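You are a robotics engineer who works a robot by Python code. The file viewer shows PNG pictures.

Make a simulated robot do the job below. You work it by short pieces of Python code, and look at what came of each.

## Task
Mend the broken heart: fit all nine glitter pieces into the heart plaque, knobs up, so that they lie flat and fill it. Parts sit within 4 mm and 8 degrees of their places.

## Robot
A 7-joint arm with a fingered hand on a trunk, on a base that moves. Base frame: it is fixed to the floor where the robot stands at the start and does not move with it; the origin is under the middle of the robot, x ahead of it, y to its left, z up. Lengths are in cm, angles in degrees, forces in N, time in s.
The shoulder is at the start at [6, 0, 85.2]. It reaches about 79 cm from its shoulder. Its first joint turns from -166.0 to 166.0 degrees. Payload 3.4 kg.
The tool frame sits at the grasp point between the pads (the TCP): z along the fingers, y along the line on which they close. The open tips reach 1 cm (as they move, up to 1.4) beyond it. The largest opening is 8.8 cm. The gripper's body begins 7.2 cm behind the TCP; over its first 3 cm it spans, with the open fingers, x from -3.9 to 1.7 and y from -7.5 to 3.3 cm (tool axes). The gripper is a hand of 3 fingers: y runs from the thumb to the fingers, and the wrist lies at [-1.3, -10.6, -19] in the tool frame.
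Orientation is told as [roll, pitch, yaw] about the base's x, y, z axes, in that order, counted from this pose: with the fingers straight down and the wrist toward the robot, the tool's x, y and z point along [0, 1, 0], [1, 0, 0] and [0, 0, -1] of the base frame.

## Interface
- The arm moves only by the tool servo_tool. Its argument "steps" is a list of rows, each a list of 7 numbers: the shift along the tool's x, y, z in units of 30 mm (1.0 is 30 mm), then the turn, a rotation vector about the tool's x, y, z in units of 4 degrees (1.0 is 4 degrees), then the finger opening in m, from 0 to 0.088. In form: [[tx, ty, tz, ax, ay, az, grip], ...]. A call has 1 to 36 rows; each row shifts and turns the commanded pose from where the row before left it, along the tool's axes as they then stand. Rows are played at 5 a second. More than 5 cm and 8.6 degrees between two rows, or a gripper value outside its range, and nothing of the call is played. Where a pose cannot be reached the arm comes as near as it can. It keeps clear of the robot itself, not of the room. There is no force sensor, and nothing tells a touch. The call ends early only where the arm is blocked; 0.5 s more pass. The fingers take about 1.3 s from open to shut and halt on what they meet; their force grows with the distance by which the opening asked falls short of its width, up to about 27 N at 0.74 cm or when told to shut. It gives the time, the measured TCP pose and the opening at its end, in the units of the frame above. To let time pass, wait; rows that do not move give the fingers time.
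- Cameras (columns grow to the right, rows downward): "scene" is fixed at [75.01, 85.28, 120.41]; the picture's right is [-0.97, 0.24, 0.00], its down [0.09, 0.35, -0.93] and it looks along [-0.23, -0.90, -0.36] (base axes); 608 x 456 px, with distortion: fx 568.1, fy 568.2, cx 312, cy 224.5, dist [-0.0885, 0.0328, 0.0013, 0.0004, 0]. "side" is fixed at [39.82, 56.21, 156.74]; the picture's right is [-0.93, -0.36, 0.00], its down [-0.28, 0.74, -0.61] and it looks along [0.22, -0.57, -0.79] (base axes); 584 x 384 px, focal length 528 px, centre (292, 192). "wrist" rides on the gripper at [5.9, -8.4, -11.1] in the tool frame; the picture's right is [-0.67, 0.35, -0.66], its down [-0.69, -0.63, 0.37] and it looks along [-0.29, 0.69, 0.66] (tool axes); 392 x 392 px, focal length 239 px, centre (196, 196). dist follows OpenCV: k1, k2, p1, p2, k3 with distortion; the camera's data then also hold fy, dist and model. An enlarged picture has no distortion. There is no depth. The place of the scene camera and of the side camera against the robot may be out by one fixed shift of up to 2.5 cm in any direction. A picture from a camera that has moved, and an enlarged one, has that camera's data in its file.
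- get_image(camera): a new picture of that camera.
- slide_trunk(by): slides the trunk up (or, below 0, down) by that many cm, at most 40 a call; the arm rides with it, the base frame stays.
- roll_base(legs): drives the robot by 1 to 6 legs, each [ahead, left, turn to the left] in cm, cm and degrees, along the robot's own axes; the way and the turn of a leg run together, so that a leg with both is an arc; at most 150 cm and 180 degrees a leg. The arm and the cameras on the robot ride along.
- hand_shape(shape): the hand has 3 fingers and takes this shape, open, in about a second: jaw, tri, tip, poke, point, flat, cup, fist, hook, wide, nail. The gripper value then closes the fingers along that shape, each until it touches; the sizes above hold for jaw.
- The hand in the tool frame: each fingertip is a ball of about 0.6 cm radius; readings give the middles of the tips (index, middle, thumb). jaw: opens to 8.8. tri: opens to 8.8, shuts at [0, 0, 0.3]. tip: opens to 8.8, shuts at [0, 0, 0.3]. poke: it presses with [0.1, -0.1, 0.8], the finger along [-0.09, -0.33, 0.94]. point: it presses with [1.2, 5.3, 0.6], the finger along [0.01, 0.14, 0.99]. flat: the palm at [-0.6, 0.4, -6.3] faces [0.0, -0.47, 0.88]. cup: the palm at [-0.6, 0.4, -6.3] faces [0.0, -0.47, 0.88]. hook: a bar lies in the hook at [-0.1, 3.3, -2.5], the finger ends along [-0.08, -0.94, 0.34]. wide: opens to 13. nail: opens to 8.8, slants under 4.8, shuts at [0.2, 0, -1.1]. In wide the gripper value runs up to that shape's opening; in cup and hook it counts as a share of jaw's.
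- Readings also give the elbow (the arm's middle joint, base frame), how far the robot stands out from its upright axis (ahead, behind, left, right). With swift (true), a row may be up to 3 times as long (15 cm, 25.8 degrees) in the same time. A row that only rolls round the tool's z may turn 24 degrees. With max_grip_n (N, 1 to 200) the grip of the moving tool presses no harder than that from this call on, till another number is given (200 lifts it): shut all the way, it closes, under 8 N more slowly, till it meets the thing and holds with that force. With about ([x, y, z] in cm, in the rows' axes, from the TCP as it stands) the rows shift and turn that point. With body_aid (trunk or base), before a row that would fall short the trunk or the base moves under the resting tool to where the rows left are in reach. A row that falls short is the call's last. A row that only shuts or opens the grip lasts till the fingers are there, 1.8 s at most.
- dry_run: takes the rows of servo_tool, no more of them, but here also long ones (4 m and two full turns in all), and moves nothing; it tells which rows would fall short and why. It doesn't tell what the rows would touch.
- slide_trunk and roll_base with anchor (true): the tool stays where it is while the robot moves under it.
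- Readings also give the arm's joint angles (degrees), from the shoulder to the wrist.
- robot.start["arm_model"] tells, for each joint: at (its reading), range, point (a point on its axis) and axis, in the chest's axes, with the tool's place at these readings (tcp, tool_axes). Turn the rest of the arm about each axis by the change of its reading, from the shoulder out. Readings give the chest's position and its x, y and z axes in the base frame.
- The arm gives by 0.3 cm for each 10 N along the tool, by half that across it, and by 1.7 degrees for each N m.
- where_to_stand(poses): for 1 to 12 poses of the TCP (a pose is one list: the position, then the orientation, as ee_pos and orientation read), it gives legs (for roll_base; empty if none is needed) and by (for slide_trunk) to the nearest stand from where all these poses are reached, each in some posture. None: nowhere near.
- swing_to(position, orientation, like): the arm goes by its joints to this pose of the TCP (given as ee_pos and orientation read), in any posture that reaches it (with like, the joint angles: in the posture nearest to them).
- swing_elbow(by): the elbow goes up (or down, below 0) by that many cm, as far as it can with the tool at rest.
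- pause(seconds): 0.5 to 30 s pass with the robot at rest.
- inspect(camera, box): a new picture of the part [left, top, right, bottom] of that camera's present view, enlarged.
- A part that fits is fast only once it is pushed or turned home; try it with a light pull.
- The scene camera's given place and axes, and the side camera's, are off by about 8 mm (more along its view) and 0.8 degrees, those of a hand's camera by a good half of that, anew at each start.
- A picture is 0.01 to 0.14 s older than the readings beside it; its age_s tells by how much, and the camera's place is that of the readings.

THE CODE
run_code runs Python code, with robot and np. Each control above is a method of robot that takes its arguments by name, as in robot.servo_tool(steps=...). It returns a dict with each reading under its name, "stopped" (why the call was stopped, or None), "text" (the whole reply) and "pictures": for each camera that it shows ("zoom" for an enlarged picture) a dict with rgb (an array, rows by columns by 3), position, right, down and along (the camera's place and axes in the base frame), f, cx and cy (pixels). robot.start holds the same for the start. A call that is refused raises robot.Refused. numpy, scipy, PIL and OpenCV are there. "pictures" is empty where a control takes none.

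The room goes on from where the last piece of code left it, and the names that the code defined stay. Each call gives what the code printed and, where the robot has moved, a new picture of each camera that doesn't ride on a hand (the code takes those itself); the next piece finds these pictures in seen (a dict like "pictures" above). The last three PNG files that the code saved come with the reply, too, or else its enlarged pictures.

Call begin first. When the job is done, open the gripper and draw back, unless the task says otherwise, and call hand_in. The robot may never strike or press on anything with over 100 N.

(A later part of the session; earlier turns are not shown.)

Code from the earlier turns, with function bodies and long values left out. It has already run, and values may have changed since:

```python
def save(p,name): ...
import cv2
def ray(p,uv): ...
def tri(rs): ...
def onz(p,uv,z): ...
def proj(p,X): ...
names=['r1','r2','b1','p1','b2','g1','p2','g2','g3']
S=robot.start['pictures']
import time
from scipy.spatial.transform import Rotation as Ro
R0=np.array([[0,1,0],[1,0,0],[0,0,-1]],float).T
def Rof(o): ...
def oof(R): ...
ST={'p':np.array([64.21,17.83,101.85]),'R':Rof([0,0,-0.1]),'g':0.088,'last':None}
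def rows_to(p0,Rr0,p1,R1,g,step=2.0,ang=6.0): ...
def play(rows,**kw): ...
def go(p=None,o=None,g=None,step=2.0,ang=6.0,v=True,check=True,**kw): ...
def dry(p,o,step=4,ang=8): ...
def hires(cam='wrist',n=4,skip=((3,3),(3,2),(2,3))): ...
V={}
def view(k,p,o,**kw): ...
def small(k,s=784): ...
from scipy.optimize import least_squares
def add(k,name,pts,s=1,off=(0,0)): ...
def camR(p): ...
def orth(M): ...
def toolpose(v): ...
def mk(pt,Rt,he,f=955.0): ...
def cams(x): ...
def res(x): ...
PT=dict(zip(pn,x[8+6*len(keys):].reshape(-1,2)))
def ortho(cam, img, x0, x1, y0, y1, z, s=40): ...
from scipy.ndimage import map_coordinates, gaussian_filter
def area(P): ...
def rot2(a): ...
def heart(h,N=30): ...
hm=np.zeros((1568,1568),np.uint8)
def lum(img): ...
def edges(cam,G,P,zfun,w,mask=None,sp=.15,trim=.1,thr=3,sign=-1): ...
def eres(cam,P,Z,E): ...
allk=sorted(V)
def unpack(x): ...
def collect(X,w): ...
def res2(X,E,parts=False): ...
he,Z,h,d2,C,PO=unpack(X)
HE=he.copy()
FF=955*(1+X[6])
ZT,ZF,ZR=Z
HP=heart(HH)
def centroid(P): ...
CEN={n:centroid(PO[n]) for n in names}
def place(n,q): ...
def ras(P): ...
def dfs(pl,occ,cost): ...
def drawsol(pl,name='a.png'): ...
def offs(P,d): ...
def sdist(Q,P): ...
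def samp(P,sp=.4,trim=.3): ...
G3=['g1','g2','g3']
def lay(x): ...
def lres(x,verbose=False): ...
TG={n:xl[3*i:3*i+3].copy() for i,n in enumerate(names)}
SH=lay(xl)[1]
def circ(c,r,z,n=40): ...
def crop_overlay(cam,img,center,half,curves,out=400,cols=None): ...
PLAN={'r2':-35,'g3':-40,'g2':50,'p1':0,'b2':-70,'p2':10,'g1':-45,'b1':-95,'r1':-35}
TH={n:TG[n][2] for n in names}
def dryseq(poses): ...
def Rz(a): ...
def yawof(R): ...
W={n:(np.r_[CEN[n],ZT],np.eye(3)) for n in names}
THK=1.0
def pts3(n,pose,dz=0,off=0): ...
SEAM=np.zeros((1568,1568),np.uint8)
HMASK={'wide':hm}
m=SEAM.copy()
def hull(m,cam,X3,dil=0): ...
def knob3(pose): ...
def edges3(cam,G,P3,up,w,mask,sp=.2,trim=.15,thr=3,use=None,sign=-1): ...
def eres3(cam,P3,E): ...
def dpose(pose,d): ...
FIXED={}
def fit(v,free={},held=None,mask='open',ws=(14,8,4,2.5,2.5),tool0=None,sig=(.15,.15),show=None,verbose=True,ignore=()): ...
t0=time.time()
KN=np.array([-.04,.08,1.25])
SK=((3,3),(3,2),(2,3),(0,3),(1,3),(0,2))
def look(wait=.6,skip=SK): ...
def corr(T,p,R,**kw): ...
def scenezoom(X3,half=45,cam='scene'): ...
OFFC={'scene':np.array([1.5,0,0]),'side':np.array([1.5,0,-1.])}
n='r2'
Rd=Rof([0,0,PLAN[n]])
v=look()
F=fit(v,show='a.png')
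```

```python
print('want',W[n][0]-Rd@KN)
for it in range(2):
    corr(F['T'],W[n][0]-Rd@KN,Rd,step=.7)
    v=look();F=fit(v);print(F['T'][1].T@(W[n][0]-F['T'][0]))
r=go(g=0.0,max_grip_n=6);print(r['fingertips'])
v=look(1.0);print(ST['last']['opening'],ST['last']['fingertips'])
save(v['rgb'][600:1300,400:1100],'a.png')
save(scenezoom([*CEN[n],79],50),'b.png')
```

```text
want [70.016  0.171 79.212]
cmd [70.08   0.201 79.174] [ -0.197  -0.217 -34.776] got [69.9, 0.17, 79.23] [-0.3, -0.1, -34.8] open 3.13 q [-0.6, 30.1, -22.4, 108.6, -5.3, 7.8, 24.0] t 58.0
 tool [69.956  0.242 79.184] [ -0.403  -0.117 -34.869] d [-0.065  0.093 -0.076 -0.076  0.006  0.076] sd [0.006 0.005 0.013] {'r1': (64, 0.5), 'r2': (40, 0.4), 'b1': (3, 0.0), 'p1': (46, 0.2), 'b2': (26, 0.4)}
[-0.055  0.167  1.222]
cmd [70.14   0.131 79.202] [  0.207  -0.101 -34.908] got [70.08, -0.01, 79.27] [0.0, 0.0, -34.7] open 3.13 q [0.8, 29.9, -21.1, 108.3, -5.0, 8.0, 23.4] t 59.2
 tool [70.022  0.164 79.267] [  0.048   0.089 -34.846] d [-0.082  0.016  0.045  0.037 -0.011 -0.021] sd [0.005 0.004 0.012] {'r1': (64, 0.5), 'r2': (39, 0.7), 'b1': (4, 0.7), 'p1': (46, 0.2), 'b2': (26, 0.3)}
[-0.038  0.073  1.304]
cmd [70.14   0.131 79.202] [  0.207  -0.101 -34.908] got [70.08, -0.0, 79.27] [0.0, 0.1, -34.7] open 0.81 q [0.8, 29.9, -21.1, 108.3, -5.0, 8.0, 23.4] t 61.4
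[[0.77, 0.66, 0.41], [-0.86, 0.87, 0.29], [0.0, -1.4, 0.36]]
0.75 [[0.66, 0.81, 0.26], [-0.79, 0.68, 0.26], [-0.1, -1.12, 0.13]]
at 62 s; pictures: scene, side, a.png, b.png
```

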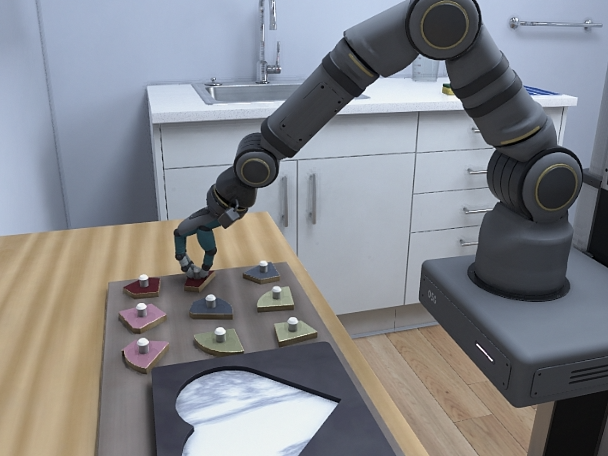

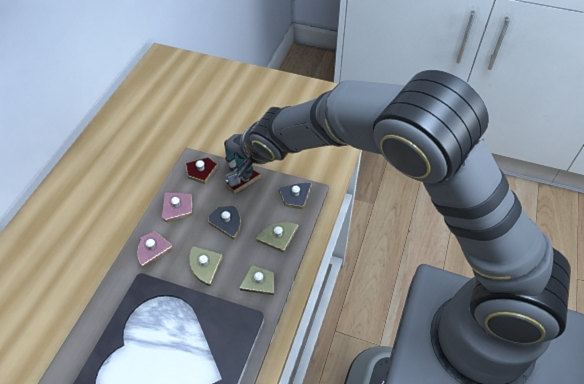

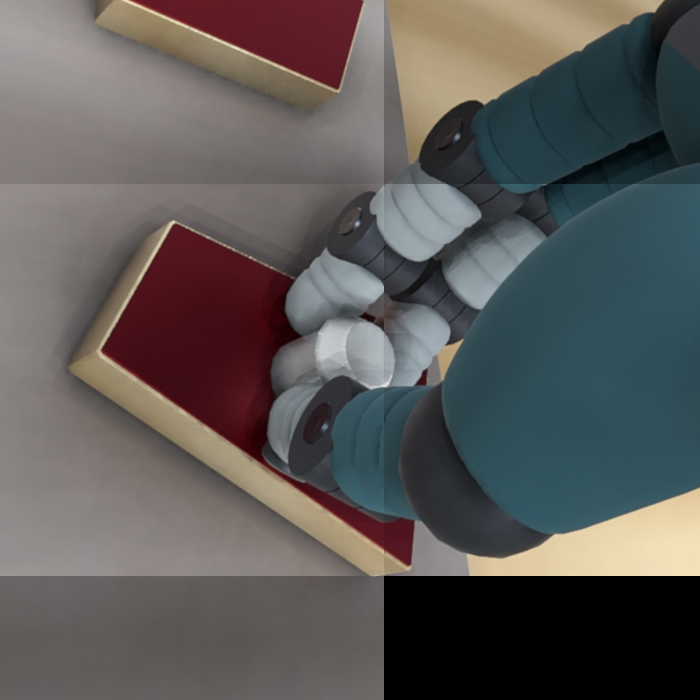

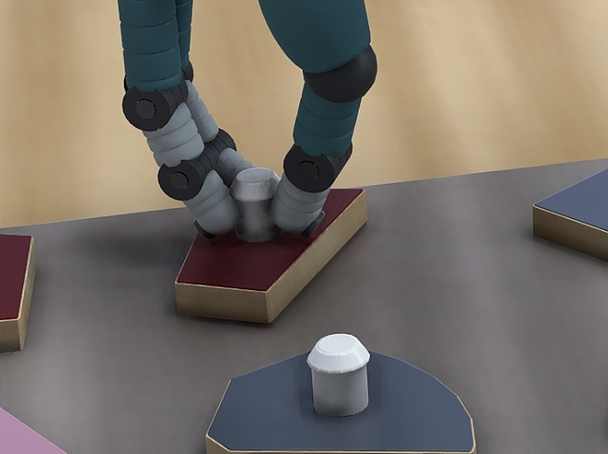

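```python
m=SEAM.copy();cv2.fillPoly(m,[np.array([(278,300),(315,243),(322,203),(370,178),(414,128),(465,90),(700,-30),(900,0),(1168,130),(1168,968),(700,968),(700,510),(560,560),(500,568),(435,533),(385,535),(285,497),(252,462),(258,400),(262,355),(282,330)])+[400,600]],1);HMASK['shut']=m
def inhand(F,n): T=F['T'];P=F['P'][n];return (T[1].T@(P[0]-T[0]),T[1].T@P[1])
def pin(I): print('  in hand',I[0],'rot',Ro.from_matrix(R0@I[1]).as_euler('xyz',degrees=True))
F=fit(v,free={n:[.2,.2,.05,2,2,4]},mask='shut',show='a.png');IH=inhand(F,n);pin(IH)
go(ST['p']+[0,0,2.5],step=.6)
v=look();F=fit(v,free={n:[.1,.1,.05,2,2,3]},held=(n,IH),mask='shut',show='b.png');IH2=inhand(F,n);pin(IH2)
print(ST['last']['opening'],ST['last']['fingertips'])
save(scenezoom([*CEN[n],80.5],50),'c.png')
```

```text
tool [70.012  0.163 79.269] [  0.047   0.133 -34.856] d [-0.091  0.016  0.057  0.066  0.023 -0.028] sd [0.005 0.004 0.01 ] {'r1': (64, 0.4), 'r2': (37, 0.1), 'b1': (4, 0.3), 'p1': (46, 0.2), 'b2': (26, 0.1)}
   r2 [70.145  0.123 77.961] yaw 0.72 tilt [ 0.54 -1.07] d [ 0.086  0.03  -0.001  1.071  0.535  0.718 -0.   ] sd [0.021 0.028 0.049]
  in hand [0.042 0.135 1.308] rot [ 0.958  0.448 35.578]
cmd [70.14   0.131 81.702] [  0.207  -0.101 -34.908] got [70.21, -0.01, 81.73] [0.0, 0.1, -34.7] open 0.71 q [0.5, 26.6, -21.5, 107.9, -5.5, 11.7, 22.8] t 63.9
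 tool [70.03  0.15 81.66] [  0.074   0.127 -34.845] d [-0.136  0.105 -0.045  0.078  0.06   0.034] sd [0.005 0.006 0.011] {'r1': (64, 0.4), 'r2': (21, 0.1), 'b1': (8, 0.2), 'p1': (50, 0.1), 'b2': (26, 0.2)}
   r2 [70.124  0.137 80.334] yaw 1.61 tilt [ 3.16 -0.17] d [-0.039  0.027 -0.018 -0.886  2.633  0.905 -0.001] sd [0.028 0.035 0.047]
  in hand [0.041 0.087 1.326] rot [ 0.125  3.101 36.451]
0.56 [[0.82, 0.8, 0.42], [-0.79, 0.68, 0.26], [-0.08, -1.12, 0.17]]
at 64 s; pictures: scene, side, a.png, b.png, c.png
```

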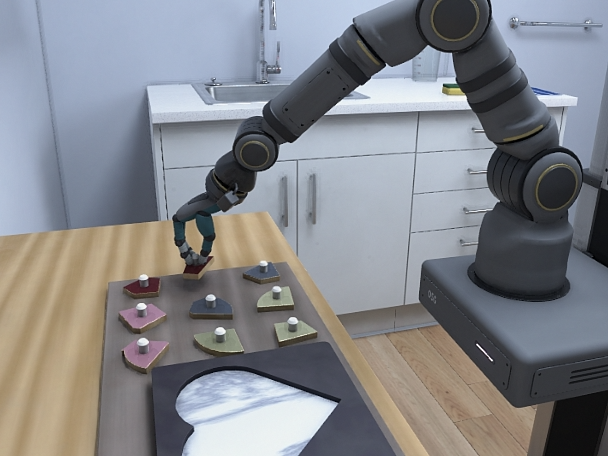

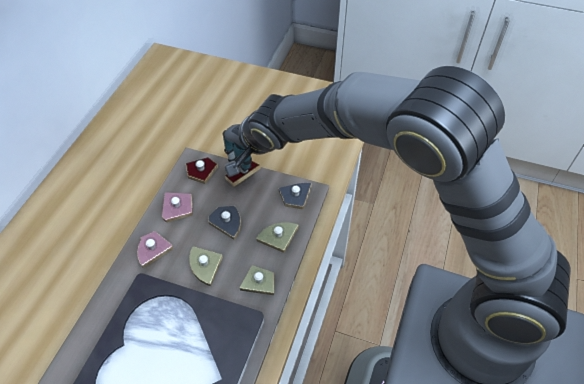

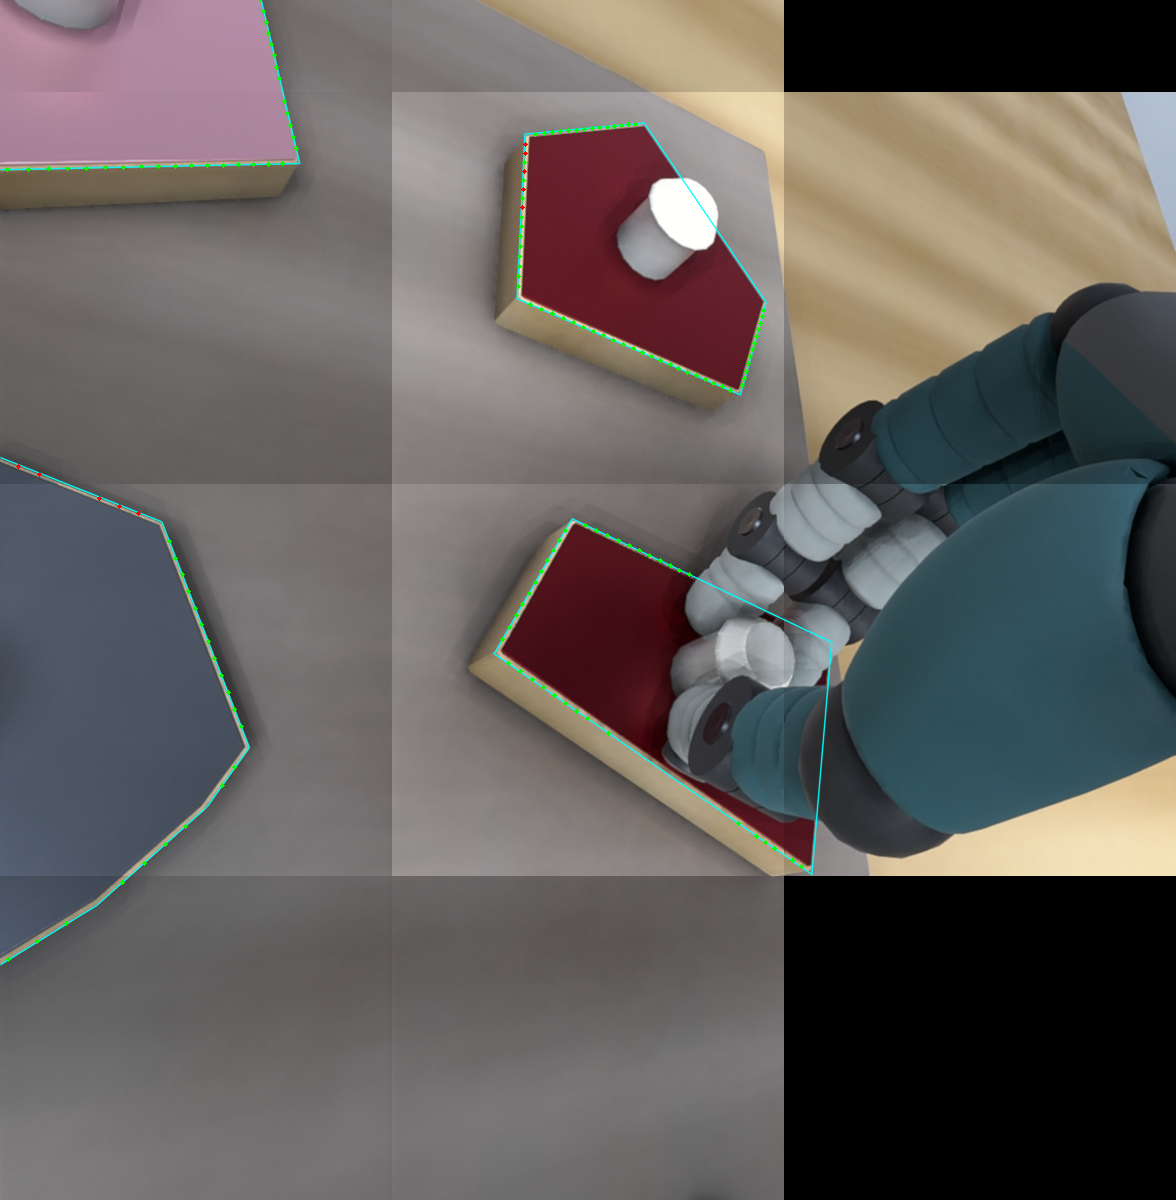

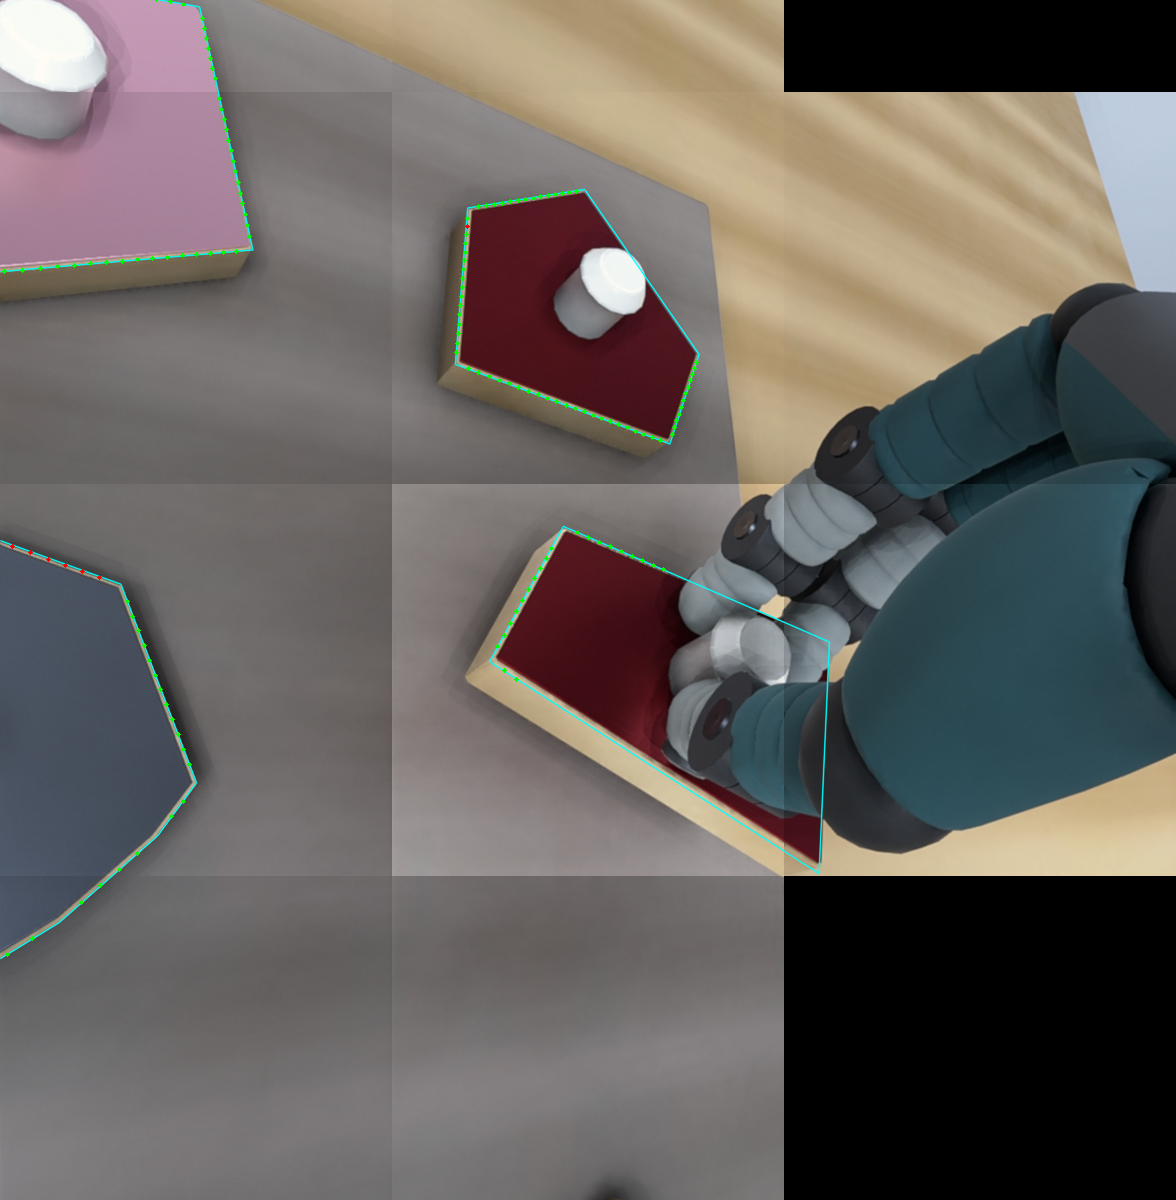

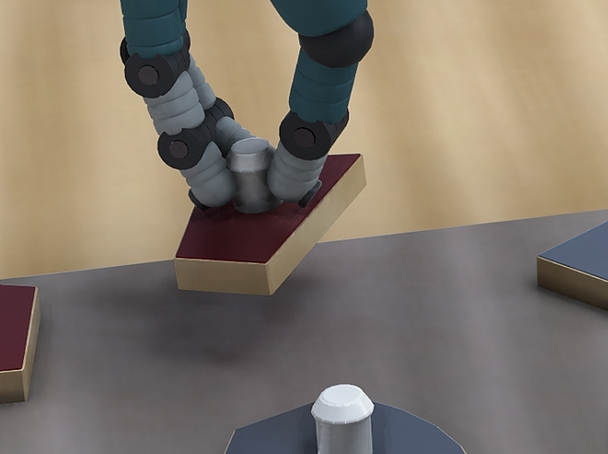

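```python
def colimg(img): return cv2.GaussianBlur(img.astype(np.float32),(0,0),.7)
def edgesC(cam,Gc,P3,up,w,mask,mode='first',sp=.15,trim=.15,thr=5,use=None):
    out=[];n=len(P3);s=np.arange(-w-1,w+1.01,.25)
    for i in range(n):
        if use is not None and not use[i]: continue
        a,b=P3[i],P3[(i+1)%n];L=np.linalg.norm(b-a)
        if min((a-cam['position'])@cam['along'],(b-cam['position'])@cam['along'])<3: continue
        m=max(1,int((L-2*trim)/sp));t=(trim+(np.arange(m)+.5)*(L-2*trim)/m)/L if L>2*trim else np.array([.5])
        X3=a+t[:,None]*(b-a);uv=proj(cam,X3);e=np.diff(proj(cam,[a,b]),axis=0)[0];e/=np.linalg.norm(e);no=np.array([e[1],-e[0]])
        if (proj(cam,X3[:1]+np.cross(b-a,up)/L*.05)[0]-uv[0])@no<0:no=-no
        pts=uv[:,None]+s[None,:,None]*no
        ok=(pts.min((1,2))>3)&(pts[...,0].max(1)<Gc.shape[1]-4)&(pts[...,1].max(1)<Gc.shape[0]-4);pts=pts[ok];uv=uv[ok]
        if not len(uv): continue
        ok=~mask[np.round(pts[...,1]).astype(int),np.round(pts[...,0]).astype(int)].any(1);pts=pts[ok];uv=uv[ok]
        if not len(uv): continue
        pr=np.mean([cv2.remap(Gc,(pts+e*d)[...,0].astype(np.float32),(pts+e*d)[...,1].astype(np.float32),cv2.INTER_LINEAR) for d in (-2,0,2)],0)
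        dg=(pr[:,8:]-pr[:,:-8])/2;mu=dg.mean(2,keepdims=True);g=np.sqrt(((dg-mu)**2).sum(2)*4+mu[...,0]**2)
        for q,gg in zip(uv,g):
            pk=np.where((gg[1:-1]>=gg[:-2])&(gg[1:-1]>gg[2:])&(gg[1:-1]>max(thr,(.3 if mode=='first' else .999)*gg[1:-1].max())))[0]
            if not len(pk): continue
            j=pk[0]+1
            dj=.5*(gg[j-1]-gg[j+1])/(gg[j-1]-2*gg[j]+gg[j+1]-1e-9)
            out.append((i,*(q+no*(s[4+j]+dj*.25))))
    return np.array(out).reshape(-1,3)
def nearuse(cam,P3,up,lim=.1):
    ed=np.roll(P3,-1,0)-P3;nn=np.cross(ed,up);nn/=np.linalg.norm(nn,axis=1)[:,None];d=cam['position']-P3;d/=np.linalg.norm(d,axis=1)[:,None]
    return (nn*d).sum(1)>lim
W0={n:(np.r_[CEN[n],ZT],np.eye(3)) for n in names};up=np.array([0,0,1.])
GC={k:colimg(V[k]['rgb']) for k in allk}
for n in names:
    EA={};EB={}
    for k in allk:
        m=hm.copy()
        for o in names: hull(m,C[k],knob3(W0[o]),2)
        e=edgesC(C[k],GC[k],pts3(n,W0[n],.02,-.05),up,4,m)
        if len(e)>2:EA[k]=e
        P3=pts3(n,W0[n],-1.0);e=edgesC(C[k],GC[k],P3,up,4,m,'max',use=nearuse(C[k],P3,up,.3))
        if len(e)>2:EB[k]=e
    fa=lambda p:np.concatenate([eres3(C[k],pts3(n,W0[n],p[0],p[1]),e) for k,e in EA.items()])
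    fb=lambda p:np.concatenate([eres3(C[k],pts3(n,W0[n],p[0],-.005),e) for k,e in EB.items()])
    a=least_squares(fa,[.02,-.05],loss='cauchy',f_scale=.5);b=least_squares(fb,[-1.],loss='cauchy',f_scale=.5)
    print(n,a.x,len(a.fun),np.percentile(abs(a.fun),[50,80]),b.x,len(b.fun),np.percentile(abs(b.fun),[50,80]))
n='r2'
```

```text
r1 [ 0.023 -0.088] 426 [0.144 0.268] [-0.858] 96 [0.129 0.313]
r2 [ 0.008 -0.08 ] 460 [0.204 0.382] [-0.862] 115 [0.121 0.185]
b1 [ 0.006 -0.062] 346 [0.403 0.69 ] [-0.902] 50 [0.273 0.531]
p1 [ 0.07  -0.054] 786 [0.69  1.163] [-0.854] 156 [0.084 0.154]
b2 [ 0.025 -0.073] 836 [0.219 0.489] [-0.854] 138 [0.08  0.144]
g1 [ 0.015 -0.061] 494 [0.461 1.42 ] [-0.796] 10 [0.069 0.155]
p2 [ 0.091 -0.067] 754 [0.676 1.476] [-0.864] 201 [0.138 0.244]
g2 [ 0.007 -0.02 ] 822 [0.34  3.084] [-0.835] 151 [0.192 0.307]
g3 [ 0.032 -0.038] 536 [0.56  1.777] [-0.864] 71 [0.317 0.483]
at 64 s; pictures: none, as the robot has not moved
```

```python
THK=.86;ZP=ZF+THK
CB={'r1':(.02,-.086),'r2':(.015,-.082),'b1':(.015,-.065),'b2':(.022,-.072)}
def fit(v,free={},held=None,mask='open',ws=(14,8,4,2.5,2.5),tool0=None,sig=(.15,.15),show=None,verbose=True,ignore=(),crop=(0,300,1176,1500)):
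    if 'G' not in v: v['G']=lum(v['rgb']);v['Gc']=colimg(v['rgb'])
    G=v['G'];Gc=v['Gc'];T0=toolpose(v) if tool0 is None else tool0
    fn=list(free);up=np.array([0,0,1.])
    HG={'Hf':np.c_[HP,np.full(len(HP),ZF)],'Hr':np.c_[HP,np.full(len(HP),ZR)]}
    def un(x):
        T=dpose(T0,x[:6]);cam=mk(*T,HE,FF);Ps=dict(W)
        if held: Ps[held[0]]=(T[0]+T[1]@held[1][0],T[1]@held[1][1])
        of={n:-.006 for n in names}
        for i,n in enumerate(fn): Ps[n]=dpose(Ps[n],x[6+7*i:12+7*i]);of[n]+=x[12+7*i]
        return T,cam,Ps,of
    def geo(k,Ps,of):
        if k in HG: return HG[k]
        if k in FIXED: return FIXED[k][0]
        n=k[:2]
        if len(k)==2: return pts3(n,Ps[n],0,of[n])
        if k[2]=='c': return pts3(n,Ps[n],*CB[n])
        return pts3(n,Ps[n],-THK,-.005)
    sg=np.r_[[sig[0]]*3,[sig[1]]*3,np.ravel([[*free[n],.02 if n in G3 else .005] for n in fn])]
    x=np.zeros(len(sg))
    for w in ws:
        T,cam,Ps,of=un(x);g={n:geo(n,Ps,of) for n in names};E={}
        base=HMASK[mask].copy()
        for n in names: hull(base,cam,knob3(Ps[n]),2)
        for n in names:
            if n in ignore: continue
            m=base.copy()
            for o in names:
                dz=Ps[o][0][2]-Ps[n][0][2]
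                if o!=n and dz>.12: hull(m,cam,np.vstack([g[o],pts3(o,Ps[o],-min(dz,THK))]),3)
            u=Ps[n][1][:,2]
            E[n]=edges3(cam,G,g[n],u,w,m)
            if n in CB: E[n+'c']=edgesC(cam,Gc,geo(n+'c',Ps,of),u,w,m,sp=.2)
            if w<=8:
                zb=Ps[n][0][2]-THK
                for o in names:
                    dz=Ps[o][0][2]-zb
                    if o!=n and dz>.05: hull(m,cam,np.vstack([g[o],pts3(o,Ps[o],-min(dz,THK))]),3)
                if ZF-.3<zb<ZR and sdist(Ps[n][0][None,:2],HP)[0]<0:
                    if np.all((HG['Hr']-cam['position'])@cam['along']>1):
                        mm=np.ones_like(m);q=np.round(proj(cam,HG['Hr'])).astype(np.int32);cv2.fillPoly(mm,[q],0);cv2.polylines(mm,[q],True,1,7);m|=mm
                    else: continue
                P3=geo(n+'b',Ps,of);E[n+'b']=edgesC(cam,Gc,P3,u,w,m,'max',sp=.3,use=nearuse(cam,P3,u,.3))
        m=base.copy()
        for o in names: hull(m,cam,np.vstack([g[o],pts3(o,Ps[o],-THK)]),4)
        far=~nearuse(cam,HG['Hr'],up,0)
        for k,u in (('Hf',far),('Hr',~far)): E[k]=edges3(cam,G,HG[k],up,w,m,thr=6,use=u,trim=.1,sp=.25)
        for k,f in FIXED.items(): E[k]=edgesC(cam,Gc,f[0],up,w,m,'max',thr=2,use=f[1](cam),trim=f[2],sp=.5)
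        E={k:e for k,e in E.items() if len(e)>2}
        sc=max(.7,w/4)
        def rf(x):
            T,cam,Ps,of=un(x)
            r=np.concatenate([eres3(cam,geo(k,Ps,of),e) for k,e in E.items()])
            return np.r_[np.sign(r)*np.sqrt(np.log1p((r/sc)**2))*.6,x/sg]
        so=least_squares(rf,x,x_scale=sg,max_nfev=20);x=so.x
    T,cam,Ps,of=un(x);g={k:geo(k,Ps,of) for k in E};sd_=np.sqrt(np.diag(np.linalg.inv(so.jac.T@so.jac)))
    Q={k:(len(e),round(float(np.median(abs(eres3(cam,g[k],e)))),1)) for k,e in E.items()}
    if verbose:
        print(' tool',T[0],oof(T[1]).round(2),'d',x[:3].round(2),'sd',sd_[:3],' '.join(f'{k}:{a}/{b}' for k,(a,b) in Q.items()))
        for i,n in enumerate(fn): print('  ',n,Ps[n][0],'yaw %.2f'%yawof(Ps[n][1]),'tilt',np.degrees(Ps[n][1][:2,2]).round(2),'d',x[6+7*i:13+7*i].round(2),'sd',sd_[6+7*i:9+7*i])
    if show:
        im=v['rgb'].copy()
        for k in E:
            if np.all((g[k]-cam['position'])@cam['along']>2) and k in names: cv2.polylines(im,[np.round(proj(cam,g[k])*16).astype(np.int32)],True,(0,255,255),1,cv2.LINE_AA,4)
            for q,r_ in zip(E[k][:,1:],eres3(cam,g[k],E[k])): cv2.circle(im,tuple(int(t) for t in np.round(q)),1,(0,255,0) if abs(r_)<1 else (255,0,0),-1)
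        save(im[crop[1]:crop[3],crop[0]:crop[2]],show)
    return dict(T=T,cam=cam,P=Ps,E=E,x=x,Q=Q)
FH=[.1,.1,.05,2,2,3]
F=fit(v,free={n:FH},held=(n,IH2),mask='shut');IH2=inhand(F,n);pin(IH2)
for i in range(2):
    v=look(3);F=fit(v,free={n:FH},held=(n,IH2),mask='shut',show='b.png',crop=(400,700,1000,1300));IH2=inhand(F,n);pin(IH2)
    print(ST['last']['opening'],ST['last']['fingertips'])
```

```text
tool [70.028  0.169 81.684] [ -0.05   0.15 -34.9 ] d [-0.14  0.12 -0.02] sd [0.005 0.005 0.007] r1:64/0.2 r1c:75/0.4 r1b:14/0.2 r2:22/0.3 r2c:37/0.2 r2b:19/0.1 b1:9/0.1 b1c:7/1.0 b1b:3/0.3 p1:50/0.1 p1b:10/0.1 b2:26/0.4 b2c:23/1.5
   r2 [70.147  0.158 80.358] yaw 1.83 tilt [3.22 0.28] d [ 0.03  0.   -0.   -0.35 -0.03  0.29 -0.01] sd [0.015 0.016 0.039]
  in hand [0.061 0.107 1.326] rot [-0.225  3.078 36.722]
 tool [70.028  0.169 81.685] [ -0.05   0.15 -34.9 ] d [-0.14  0.12 -0.02] sd [0.005 0.005 0.007] r1:64/0.2 r1c:75/0.4 r1b:14/0.2 r2:25/0.2 r2c:40/0.2 r2b:19/0.1 b1:9/0.1 b1c:7/1.0 b1b:3/0.4 p1:50/0.1 p1b:10/0.1 b2:26/0.4 b2c:23/1.5
   r2 [70.168  0.193 80.424] yaw -0.94 tilt [1.25 0.84] d [ 0.02  0.03  0.07 -0.67 -2.   -2.74 -0.  ] sd [0.009 0.015 0.025]
  in hand [0.101 0.104 1.26 ] rot [-0.899  1.085 33.953]
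0.61 [[0.81, 0.78, 0.25], [-0.79, 0.68, 0.26], [-0.01, -1.1, 0.29]]
 tool [70.028  0.169 81.684] [ -0.05   0.15 -34.9 ] d [-0.14  0.12 -0.02] sd [0.005 0.005 0.007] r1:64/0.2 r1c:75/0.4 r1b:14/0.2 r2:21/0.3 r2c:40/0.2 r2b:19/0.1 b1:9/0.1 b1c:7/1.0 b1b:3/0.3 p1:50/0.1 p1b:10/0.1 b2:26/0.4 b2c:23/1.5
   r2 [70.138  0.189 80.459] yaw 0.17 tilt [ 2.7 -0.3] d [-0.03 -0.    0.04  1.17  1.46  1.07 -0.  ] sd [0.009 0.016 0.024]
  in hand [0.08  0.082 1.225] rot [ 0.261  2.554 35.065]
0.77 [[0.81, 0.78, 0.25], [-0.79, 0.68, 0.26], [-0.01, -1.05, 0.22]]
at 70 s; pictures: scene, side, b.png
```

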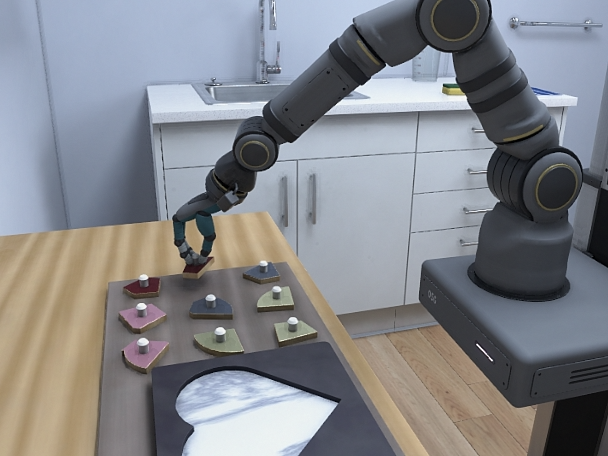

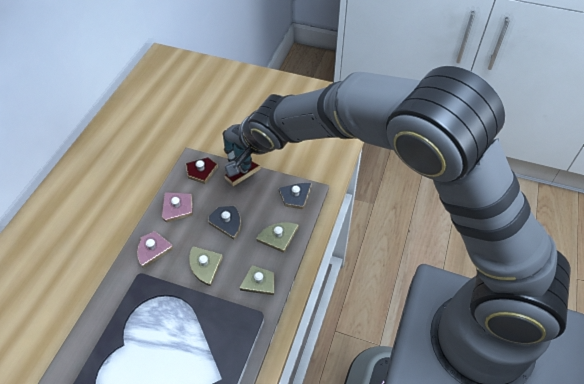

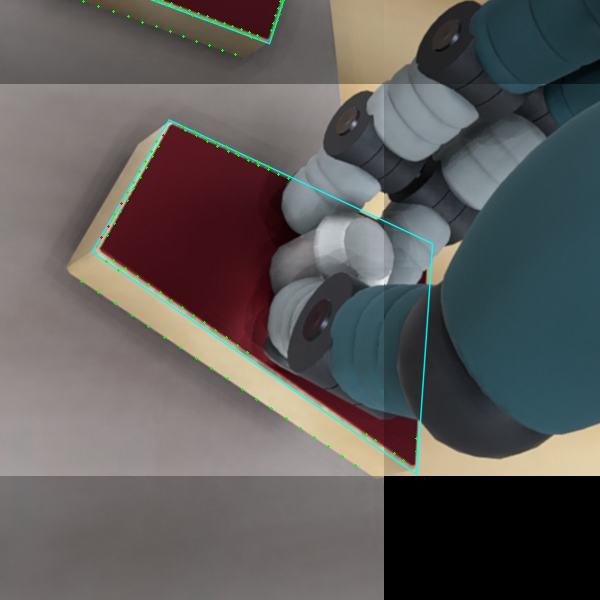

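```python
def series(N=3,dt=1.5):
    global IH2,F,v
    for i in range(N):
        v=look(dt);F=fit(v,free={n:FH},held=(n,IH2),mask='shut',verbose=False,ws=(14,7,3,2.5));IH2=inhand(F,n)
        P=F['P'][n];print('  ',P[0],'yaw %.2f'%yawof(P[1]),'tilt',np.degrees(P[1][:2,2]).round(2),IH2[0],ST['last']['opening'],ST['last']['fingertips'],[F['Q'].get(n+s) for s in ('','c','b')])
go(ST['p']-[0,0,2.42],step=.5)
series(1,.5)
go(g=.022,max_grip_n=200)
v=look();W[n]=(np.r_[F['P'][n][0][:2],ZT],Rz(yawof(F['P'][n][1])))
F=fit(v,free={n:[.2,.2,.003,.05,.05,4]},mask='shut');W[n]=F['P'][n];IH2=inhand(F,n);pin(IH2)
play([[0,0,0,0,0,0,g] for g in (.018,.014,.010,.006,.006,.006)]);ST['g']=.006
series(1,.5)
go(ST['p']+[0,0,.8],step=.4)
series(4)
```

```text
cmd [70.14   0.131 79.282] [  0.207  -0.101 -34.908] got [70.15, 0.03, 79.19] [0.0, 0.1, -34.7] open 0.77 q [1.2, 30.0, -20.9, 108.0, -4.9, 8.2, 23.1] t 71.9
   [70.23   0.095 78.114] yaw 0.16 tilt [ 2.87 -0.55] [0.086 0.079 1.223] 0.77 [[0.81, 0.78, 0.25], [-0.79, 0.68, 0.26], [-0.01, -1.05, 0.22]] [(33, 0.2), (40, 0.2), (19, 0.0)]
cmd [70.14   0.131 79.282] [  0.207  -0.101 -34.908] got [70.16, 0.03, 79.21] [0.0, 0.1, -34.7] open 2.09 q [1.2, 30.0, -20.9, 108.0, -4.9, 8.2, 23.1] t 73.6
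 tool [70.117  0.066 79.347] [ -0.04   0.12 -34.9 ] d [ 0.    0.15 -0.03] sd [0.005 0.004 0.012] r1:64/0.2 r1c:74/0.5 r1b:14/0.2 r2:34/0.2 r2c:36/0.5 r2b:15/0.3 p1:44/0.1 p1b:11/0.1 b2:24/0.2 b2c:19/1.7
   r2 [70.32   0.09  77.962] yaw 0.41 tilt [-0.01  0.  ] d [ 0.09 -0.    0.   -0.   -0.01  0.25 -0.  ] sd [0.006 0.007 0.003]
  in hand [0.136 0.155 1.384] rot [-0.039 -0.135 35.309]
   [70.243  0.012 78.056] yaw -0.10 tilt [-0.46 -0.44] [0.04  0.165 1.377] 0.54 [[0.83, 1.07, 0.38], [-0.63, 0.92, 0.43], [-0.02, -0.89, 0.27]] [None, (3, 0.7), None]
cmd [70.14   0.131 80.082] [  0.207  -0.101 -34.908] got [70.13, 0.13, 80.09] [0.0, 0.1, -34.7] open 0.44 q [0.6, 28.8, -21.4, 108.2, -5.1, 9.3, 23.1] t 78.7
   [70.197  0.175 78.725] yaw -0.11 tilt [-0.29 -0.36] [0.059 0.163 1.379] 0.44 [[0.76, 0.88, 0.41], [-0.73, 0.87, 0.32], [0.01, -0.99, 0.34]] [(3, 0.2), (3, 0.5), None]
   [70.199  0.176 78.726] yaw -0.25 tilt [-0.3  -0.33] [0.06  0.163 1.379] 0.44 [[0.76, 0.88, 0.41], [-0.73, 0.87, 0.32], [0.01, -0.99, 0.34]] [(3, 0.3), (3, 0.4), None]
   [70.205  0.185 78.725] yaw -1.27 tilt [-0.37 -0.22] [0.071 0.162 1.38 ] 0.44 [[0.76, 0.88, 0.41], [-0.73, 0.87, 0.32], [0.01, -0.99, 0.34]] [None, (3, 0.4), None]
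   [70.209  0.19  78.725] yaw -1.06 tilt [-0.33 -0.19] [0.077 0.161 1.38 ] 0.44 [[0.76, 0.88, 0.41], [-0.73, 0.87, 0.32], [0.01, -0.99, 0.34]] [None, (3, 0.5), None]
at 85 s; pictures: scene, side, 434_zoom.png, 435_zoom.png, 436_zoom.png
```

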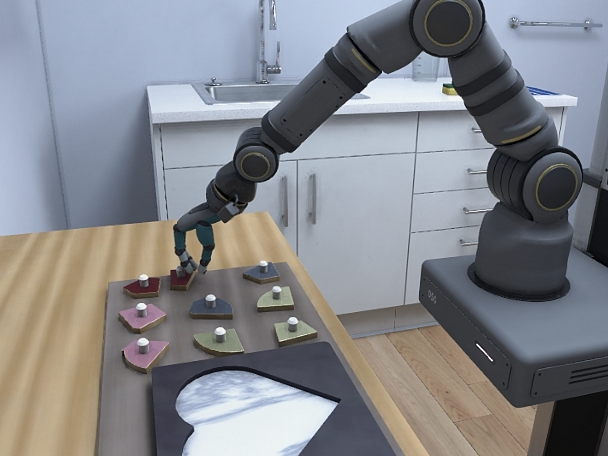

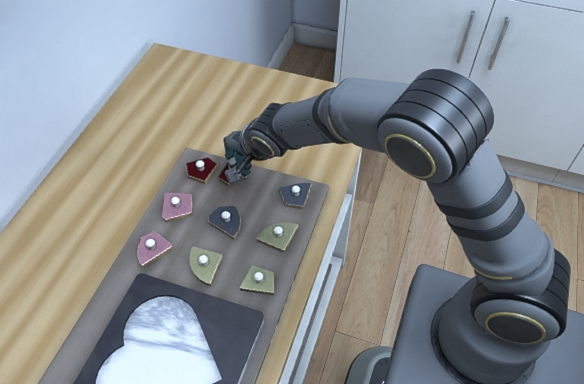

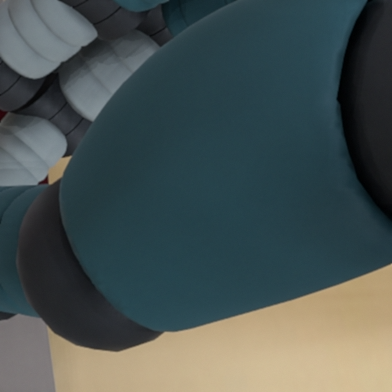

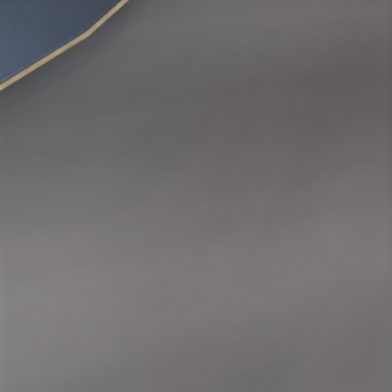

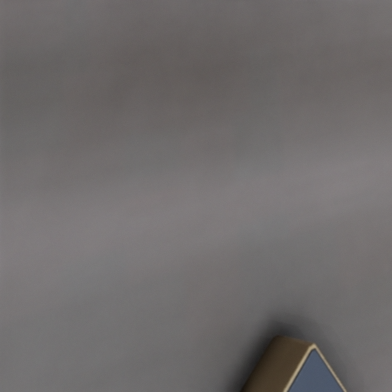

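```python
save(v['rgb'][400:1300,300:1176],'a.png');save(scenezoom([*CEN[n],79],50),'b.png');save(scenezoom([*CEN[n],79],50,'side'),'c.png')
```

```text
at 85 s; pictures: a.png, b.png, c.png
```

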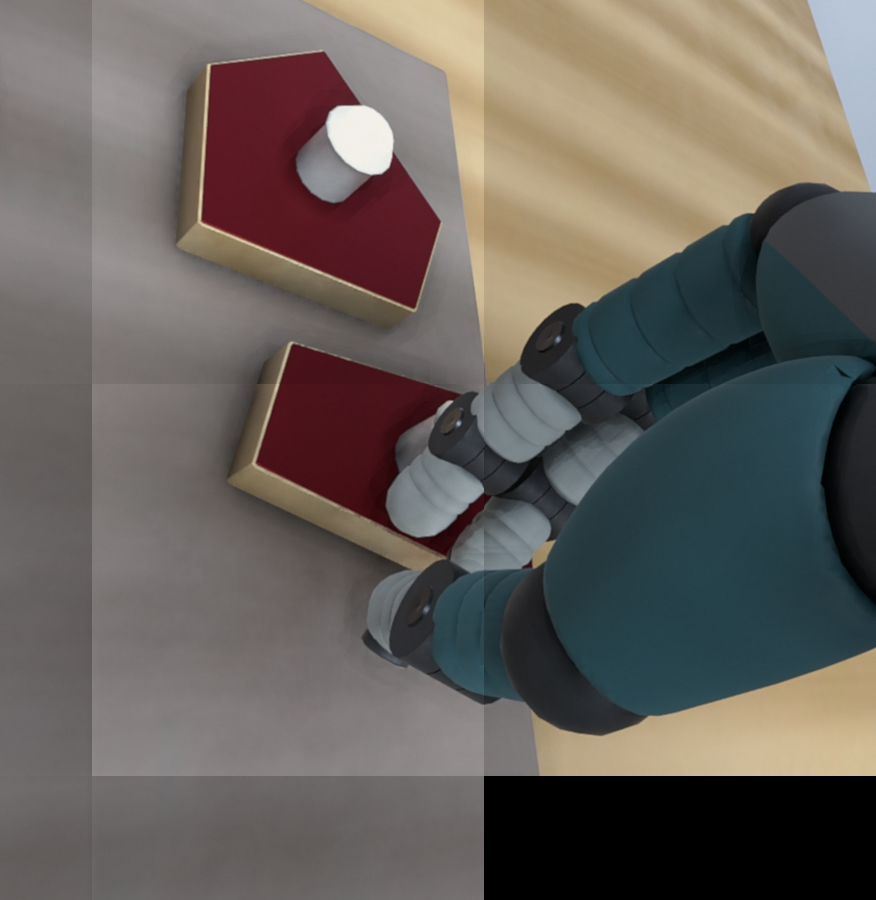

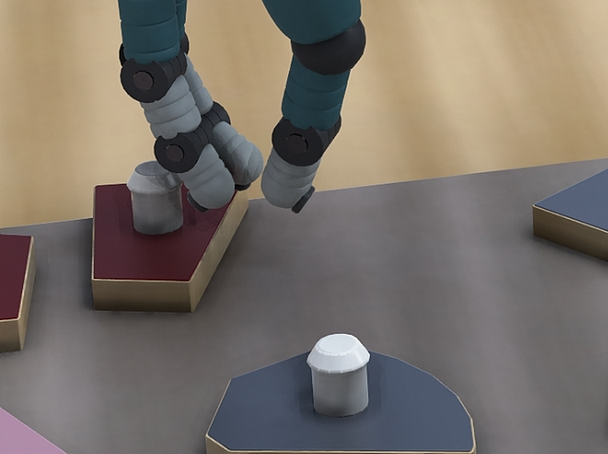

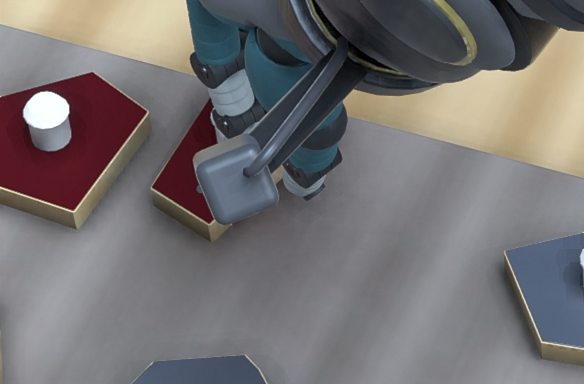

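```python
go(ST['p']+[0,0,3],step=.7)
go(ST['p']+[2.2,-.5,0],g=.03)
v=look();save(v['rgb'][400:1400,200:1176],'a.png')
W[n]=(np.r_[72.6,-.4,ZT],Rz(10))
F=fit(v,ignore=[n],show='b.png')
```

```text
cmd [70.14   0.131 83.082] [  0.207  -0.101 -34.908] got [70.21, -0.07, 82.89] [0.0, 0.1, -34.7] open 0.44 q [0.3, 24.9, -21.8, 107.6, -5.6, 13.6, 22.3] t 86.0
cmd [72.34  -0.369 83.082] [  0.207  -0.101 -34.908] got [72.23, -0.35, 82.97] [0.0, 0.1, -34.7] open 2.67 q [2.0, 28.7, -20.0, 101.4, -4.3, 16.0, 21.7] t 86.9
 tool [72.122 -0.335 82.973] [  0.02   0.13 -34.87] d [-0.16  0.14 -0.11] sd [0.008 0.007 0.015] r1:59/0.3 r1c:76/0.3 r1b:13/0.4 p1:41/0.1 p1b:7/0.1 b2:16/0.3 b2c:14/1.6
at 87 s; pictures: scene, side, a.png, b.png
```

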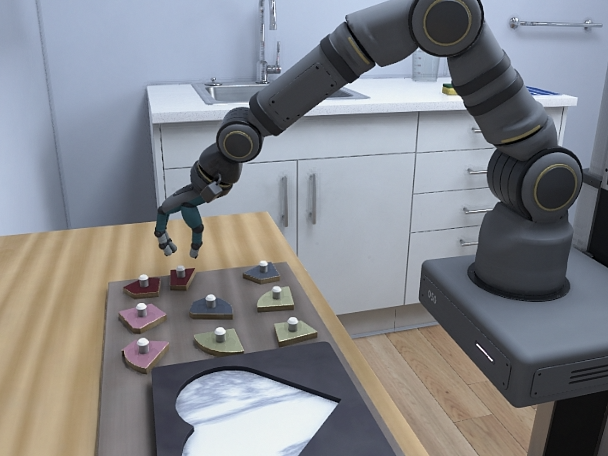

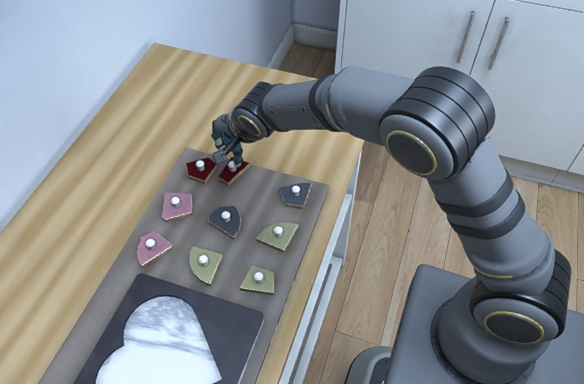

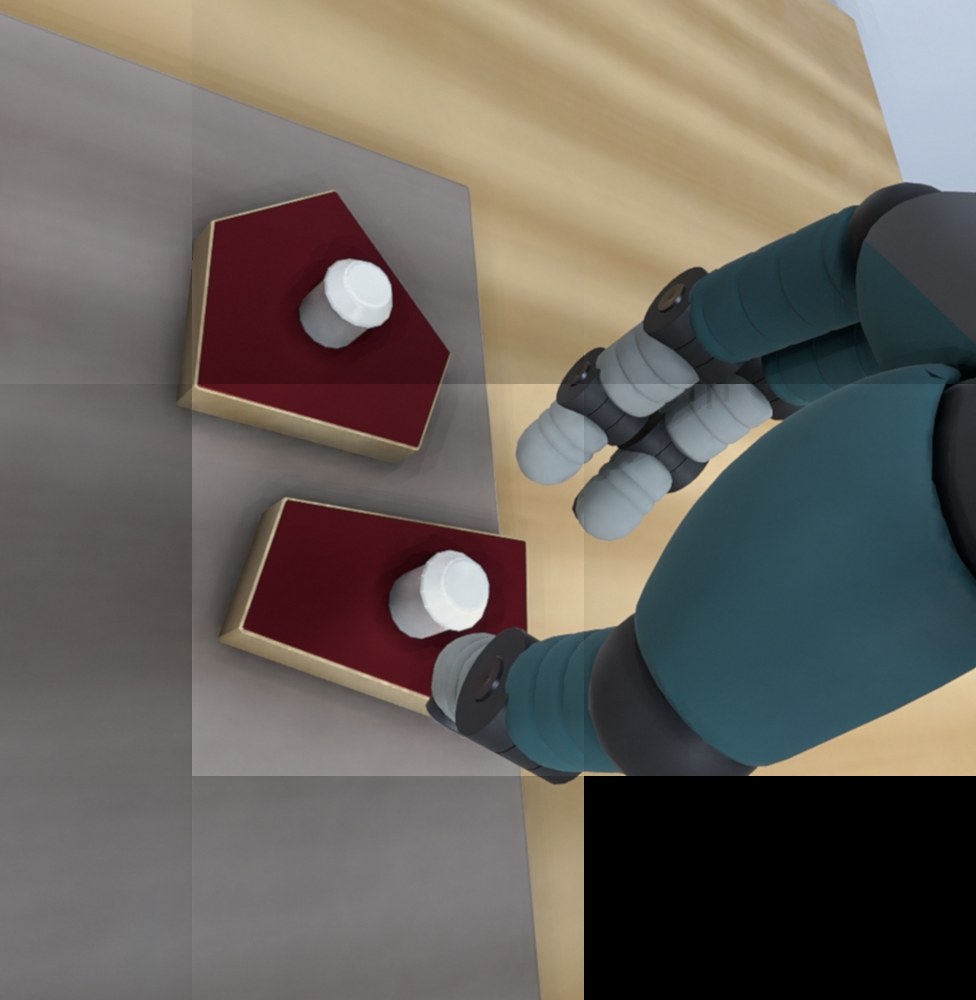

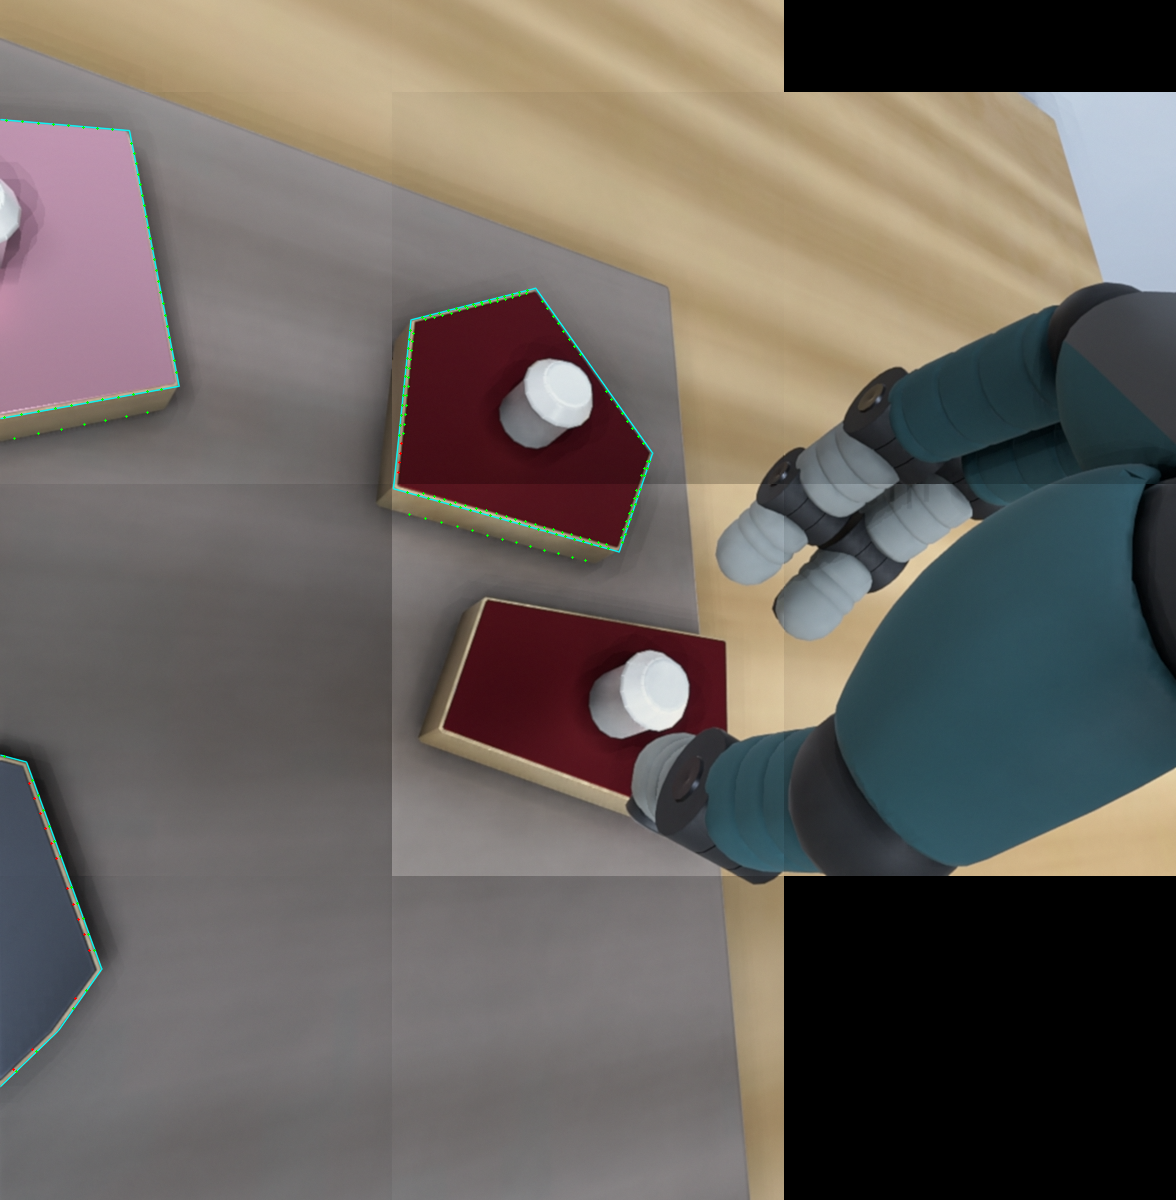

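```python
def kabsch(A,B):
    a,b=A.mean(0),B.mean(0);H_=(A-a).T@(B-b);th=np.degrees(np.arctan2(H_[0,1]-H_[1,0],H_[0,0]+H_[1,1]));return b-rot2(th)@a,th
B=np.array([onz(F['cam'],p,ZT)[:2] for p in [(485,898),(439,1029),(726,941)]])
A=np.array([SH[n][np.argmin(np.linalg.norm(PO[n]-PT[f'r2_{i}'],axis=1))] for i in (1,0,2)])
t,th=kabsch(A,B);print(t,th);W[n]=(np.r_[t,ZT],Rz(th))
FL=[.2,.2,.003,.05,.05,4]
F=fit(v,free={n:FL});W[n]=F['P'][n]
def align(n,yaw,N=3,tol=.06):
    global F,v
    Rd=Rof([0,0,yaw])
    for it in range(N):
        corr(F['T'],W[n][0]-Rd@KN,Rd,step=.7,v=False)
        v=look();F=fit(v,verbose=False);e=F['T'][1].T@(W[n][0]-F['T'][0]);print(' knob in tool',e,oof(F['T'][1]).round(2),F['Q'].get(n))
        if np.abs(e-KN).max()<tol: break
align(n,-25)
IH2=inhand(F,n)
r=go(g=0.0,max_grip_n=2);print(r['fingertips'])
series(2,1)
go(ST['p']+[0,0,.6],step=.3)
series(4)
save(scenezoom(W[n][0]+[0,0,1],50),'b.png')
```

```text
[72.671 -1.114] 12.322490128761311
 tool [72.121 -0.338 82.966] [  0.06   0.13 -34.86] d [-0.17  0.14 -0.12] sd [0.008 0.006 0.014] r1:59/0.3 r1c:76/0.3 r1b:13/0.4 r2:53/0.1 r2c:61/0.3 p1:41/0.1 p1b:7/0.1 b2:15/0.3 b2c:14/1.7
   r2 [72.706 -1.099 77.963] yaw 12.78 tilt [-0.01  0.01] d [ 0.03  0.01  0.   -0.01 -0.01  0.46 -0.  ] sd [0.005 0.007 0.003]
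 knob in tool [-0.134  0.09   1.325] [  0.12  -0.08 -25.3 ] (39, 0.4)
 knob in tool [-0.069 -0.013  1.197] [  0.11  -0.1  -24.8 ] (39, 0.3)
 knob in tool [0.018 0.068 1.332] [  0.13  -0.14 -24.8 ] (40, 0.3)
cmd [72.748 -1.134 79.307] [ -0.08   -0.048 -24.945] got [72.71, -1.18, 79.26] [0.0, -0.1, -24.7] open 0.44 q [20.2, 33.0, -2.2, 100.5, -2.6, 9.4, 5.3] t 93.6
[[0.8, 0.47, 0.3], [-0.86, 0.89, 0.28], [-0.1, -1.14, 0.3]]
   [72.694 -1.236 77.964] yaw 15.26 tilt [-0.25  0.4 ] [-0.126  0.131  1.326] 0.45 [[0.8, 0.47, 0.3], [-0.86, 0.89, 0.28], [-0.01, -1.15, 0.26]] [(34, 0.3), (35, 0.3), (19, 0.1)]
   [72.695 -1.24  77.962] yaw 15.22 tilt [-0.28  0.5 ] [-0.129  0.133  1.328] 0.45 [[0.8, 0.47, 0.3], [-0.86, 0.89, 0.28], [-0.01, -1.15, 0.26]] [(32, 0.3), (35, 0.3), (19, 0.1)]
cmd [72.748 -1.134 79.907] [ -0.08   -0.048 -24.945] got [72.64, -1.17, 79.96] [0.0, -0.2, -24.7] open 0.46 q [20.4, 32.2, -2.0, 100.6, -2.6, 10.2, 5.1] t 96.5
   [72.638 -1.294 78.579] yaw 15.10 tilt [-0.01  1.07] [-0.139  0.13   1.325] 0.46 [[0.8, 0.47, 0.3], [-0.86, 0.89, 0.28], [-0.01, -1.15, 0.26]] [(31, 0.3), (35, 0.3), (19, 0.1)]
   [72.635 -1.293 78.587] yaw 15.05 tilt [0.06 1.21] [-0.139  0.127  1.317] 0.46 [[0.8, 0.47, 0.3], [-0.86, 0.89, 0.28], [-0.01, -1.15, 0.26]] [(29, 0.3), (36, 0.3), (19, 0.1)]
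   [72.633 -1.292 78.592] yaw 15.01 tilt [0.06 1.31] [-0.14   0.125  1.311] 0.46 [[0.8, 0.47, 0.3], [-0.86, 0.89, 0.28], [-0.01, -1.15, 0.26]] [(29, 0.3), (36, 0.3), (19, 0.1)]
   [72.626 -1.292 78.607] yaw 14.84 tilt [0.14 1.7 ] [-0.143  0.118  1.293] 0.46 [[0.8, 0.47, 0.3], [-0.86, 0.89, 0.28], [-0.01, -1.15, 0.26]] [(29, 0.3), (37, 0.3), (19, 0.1)]
at 102 s; pictures: scene, side, b.png
```

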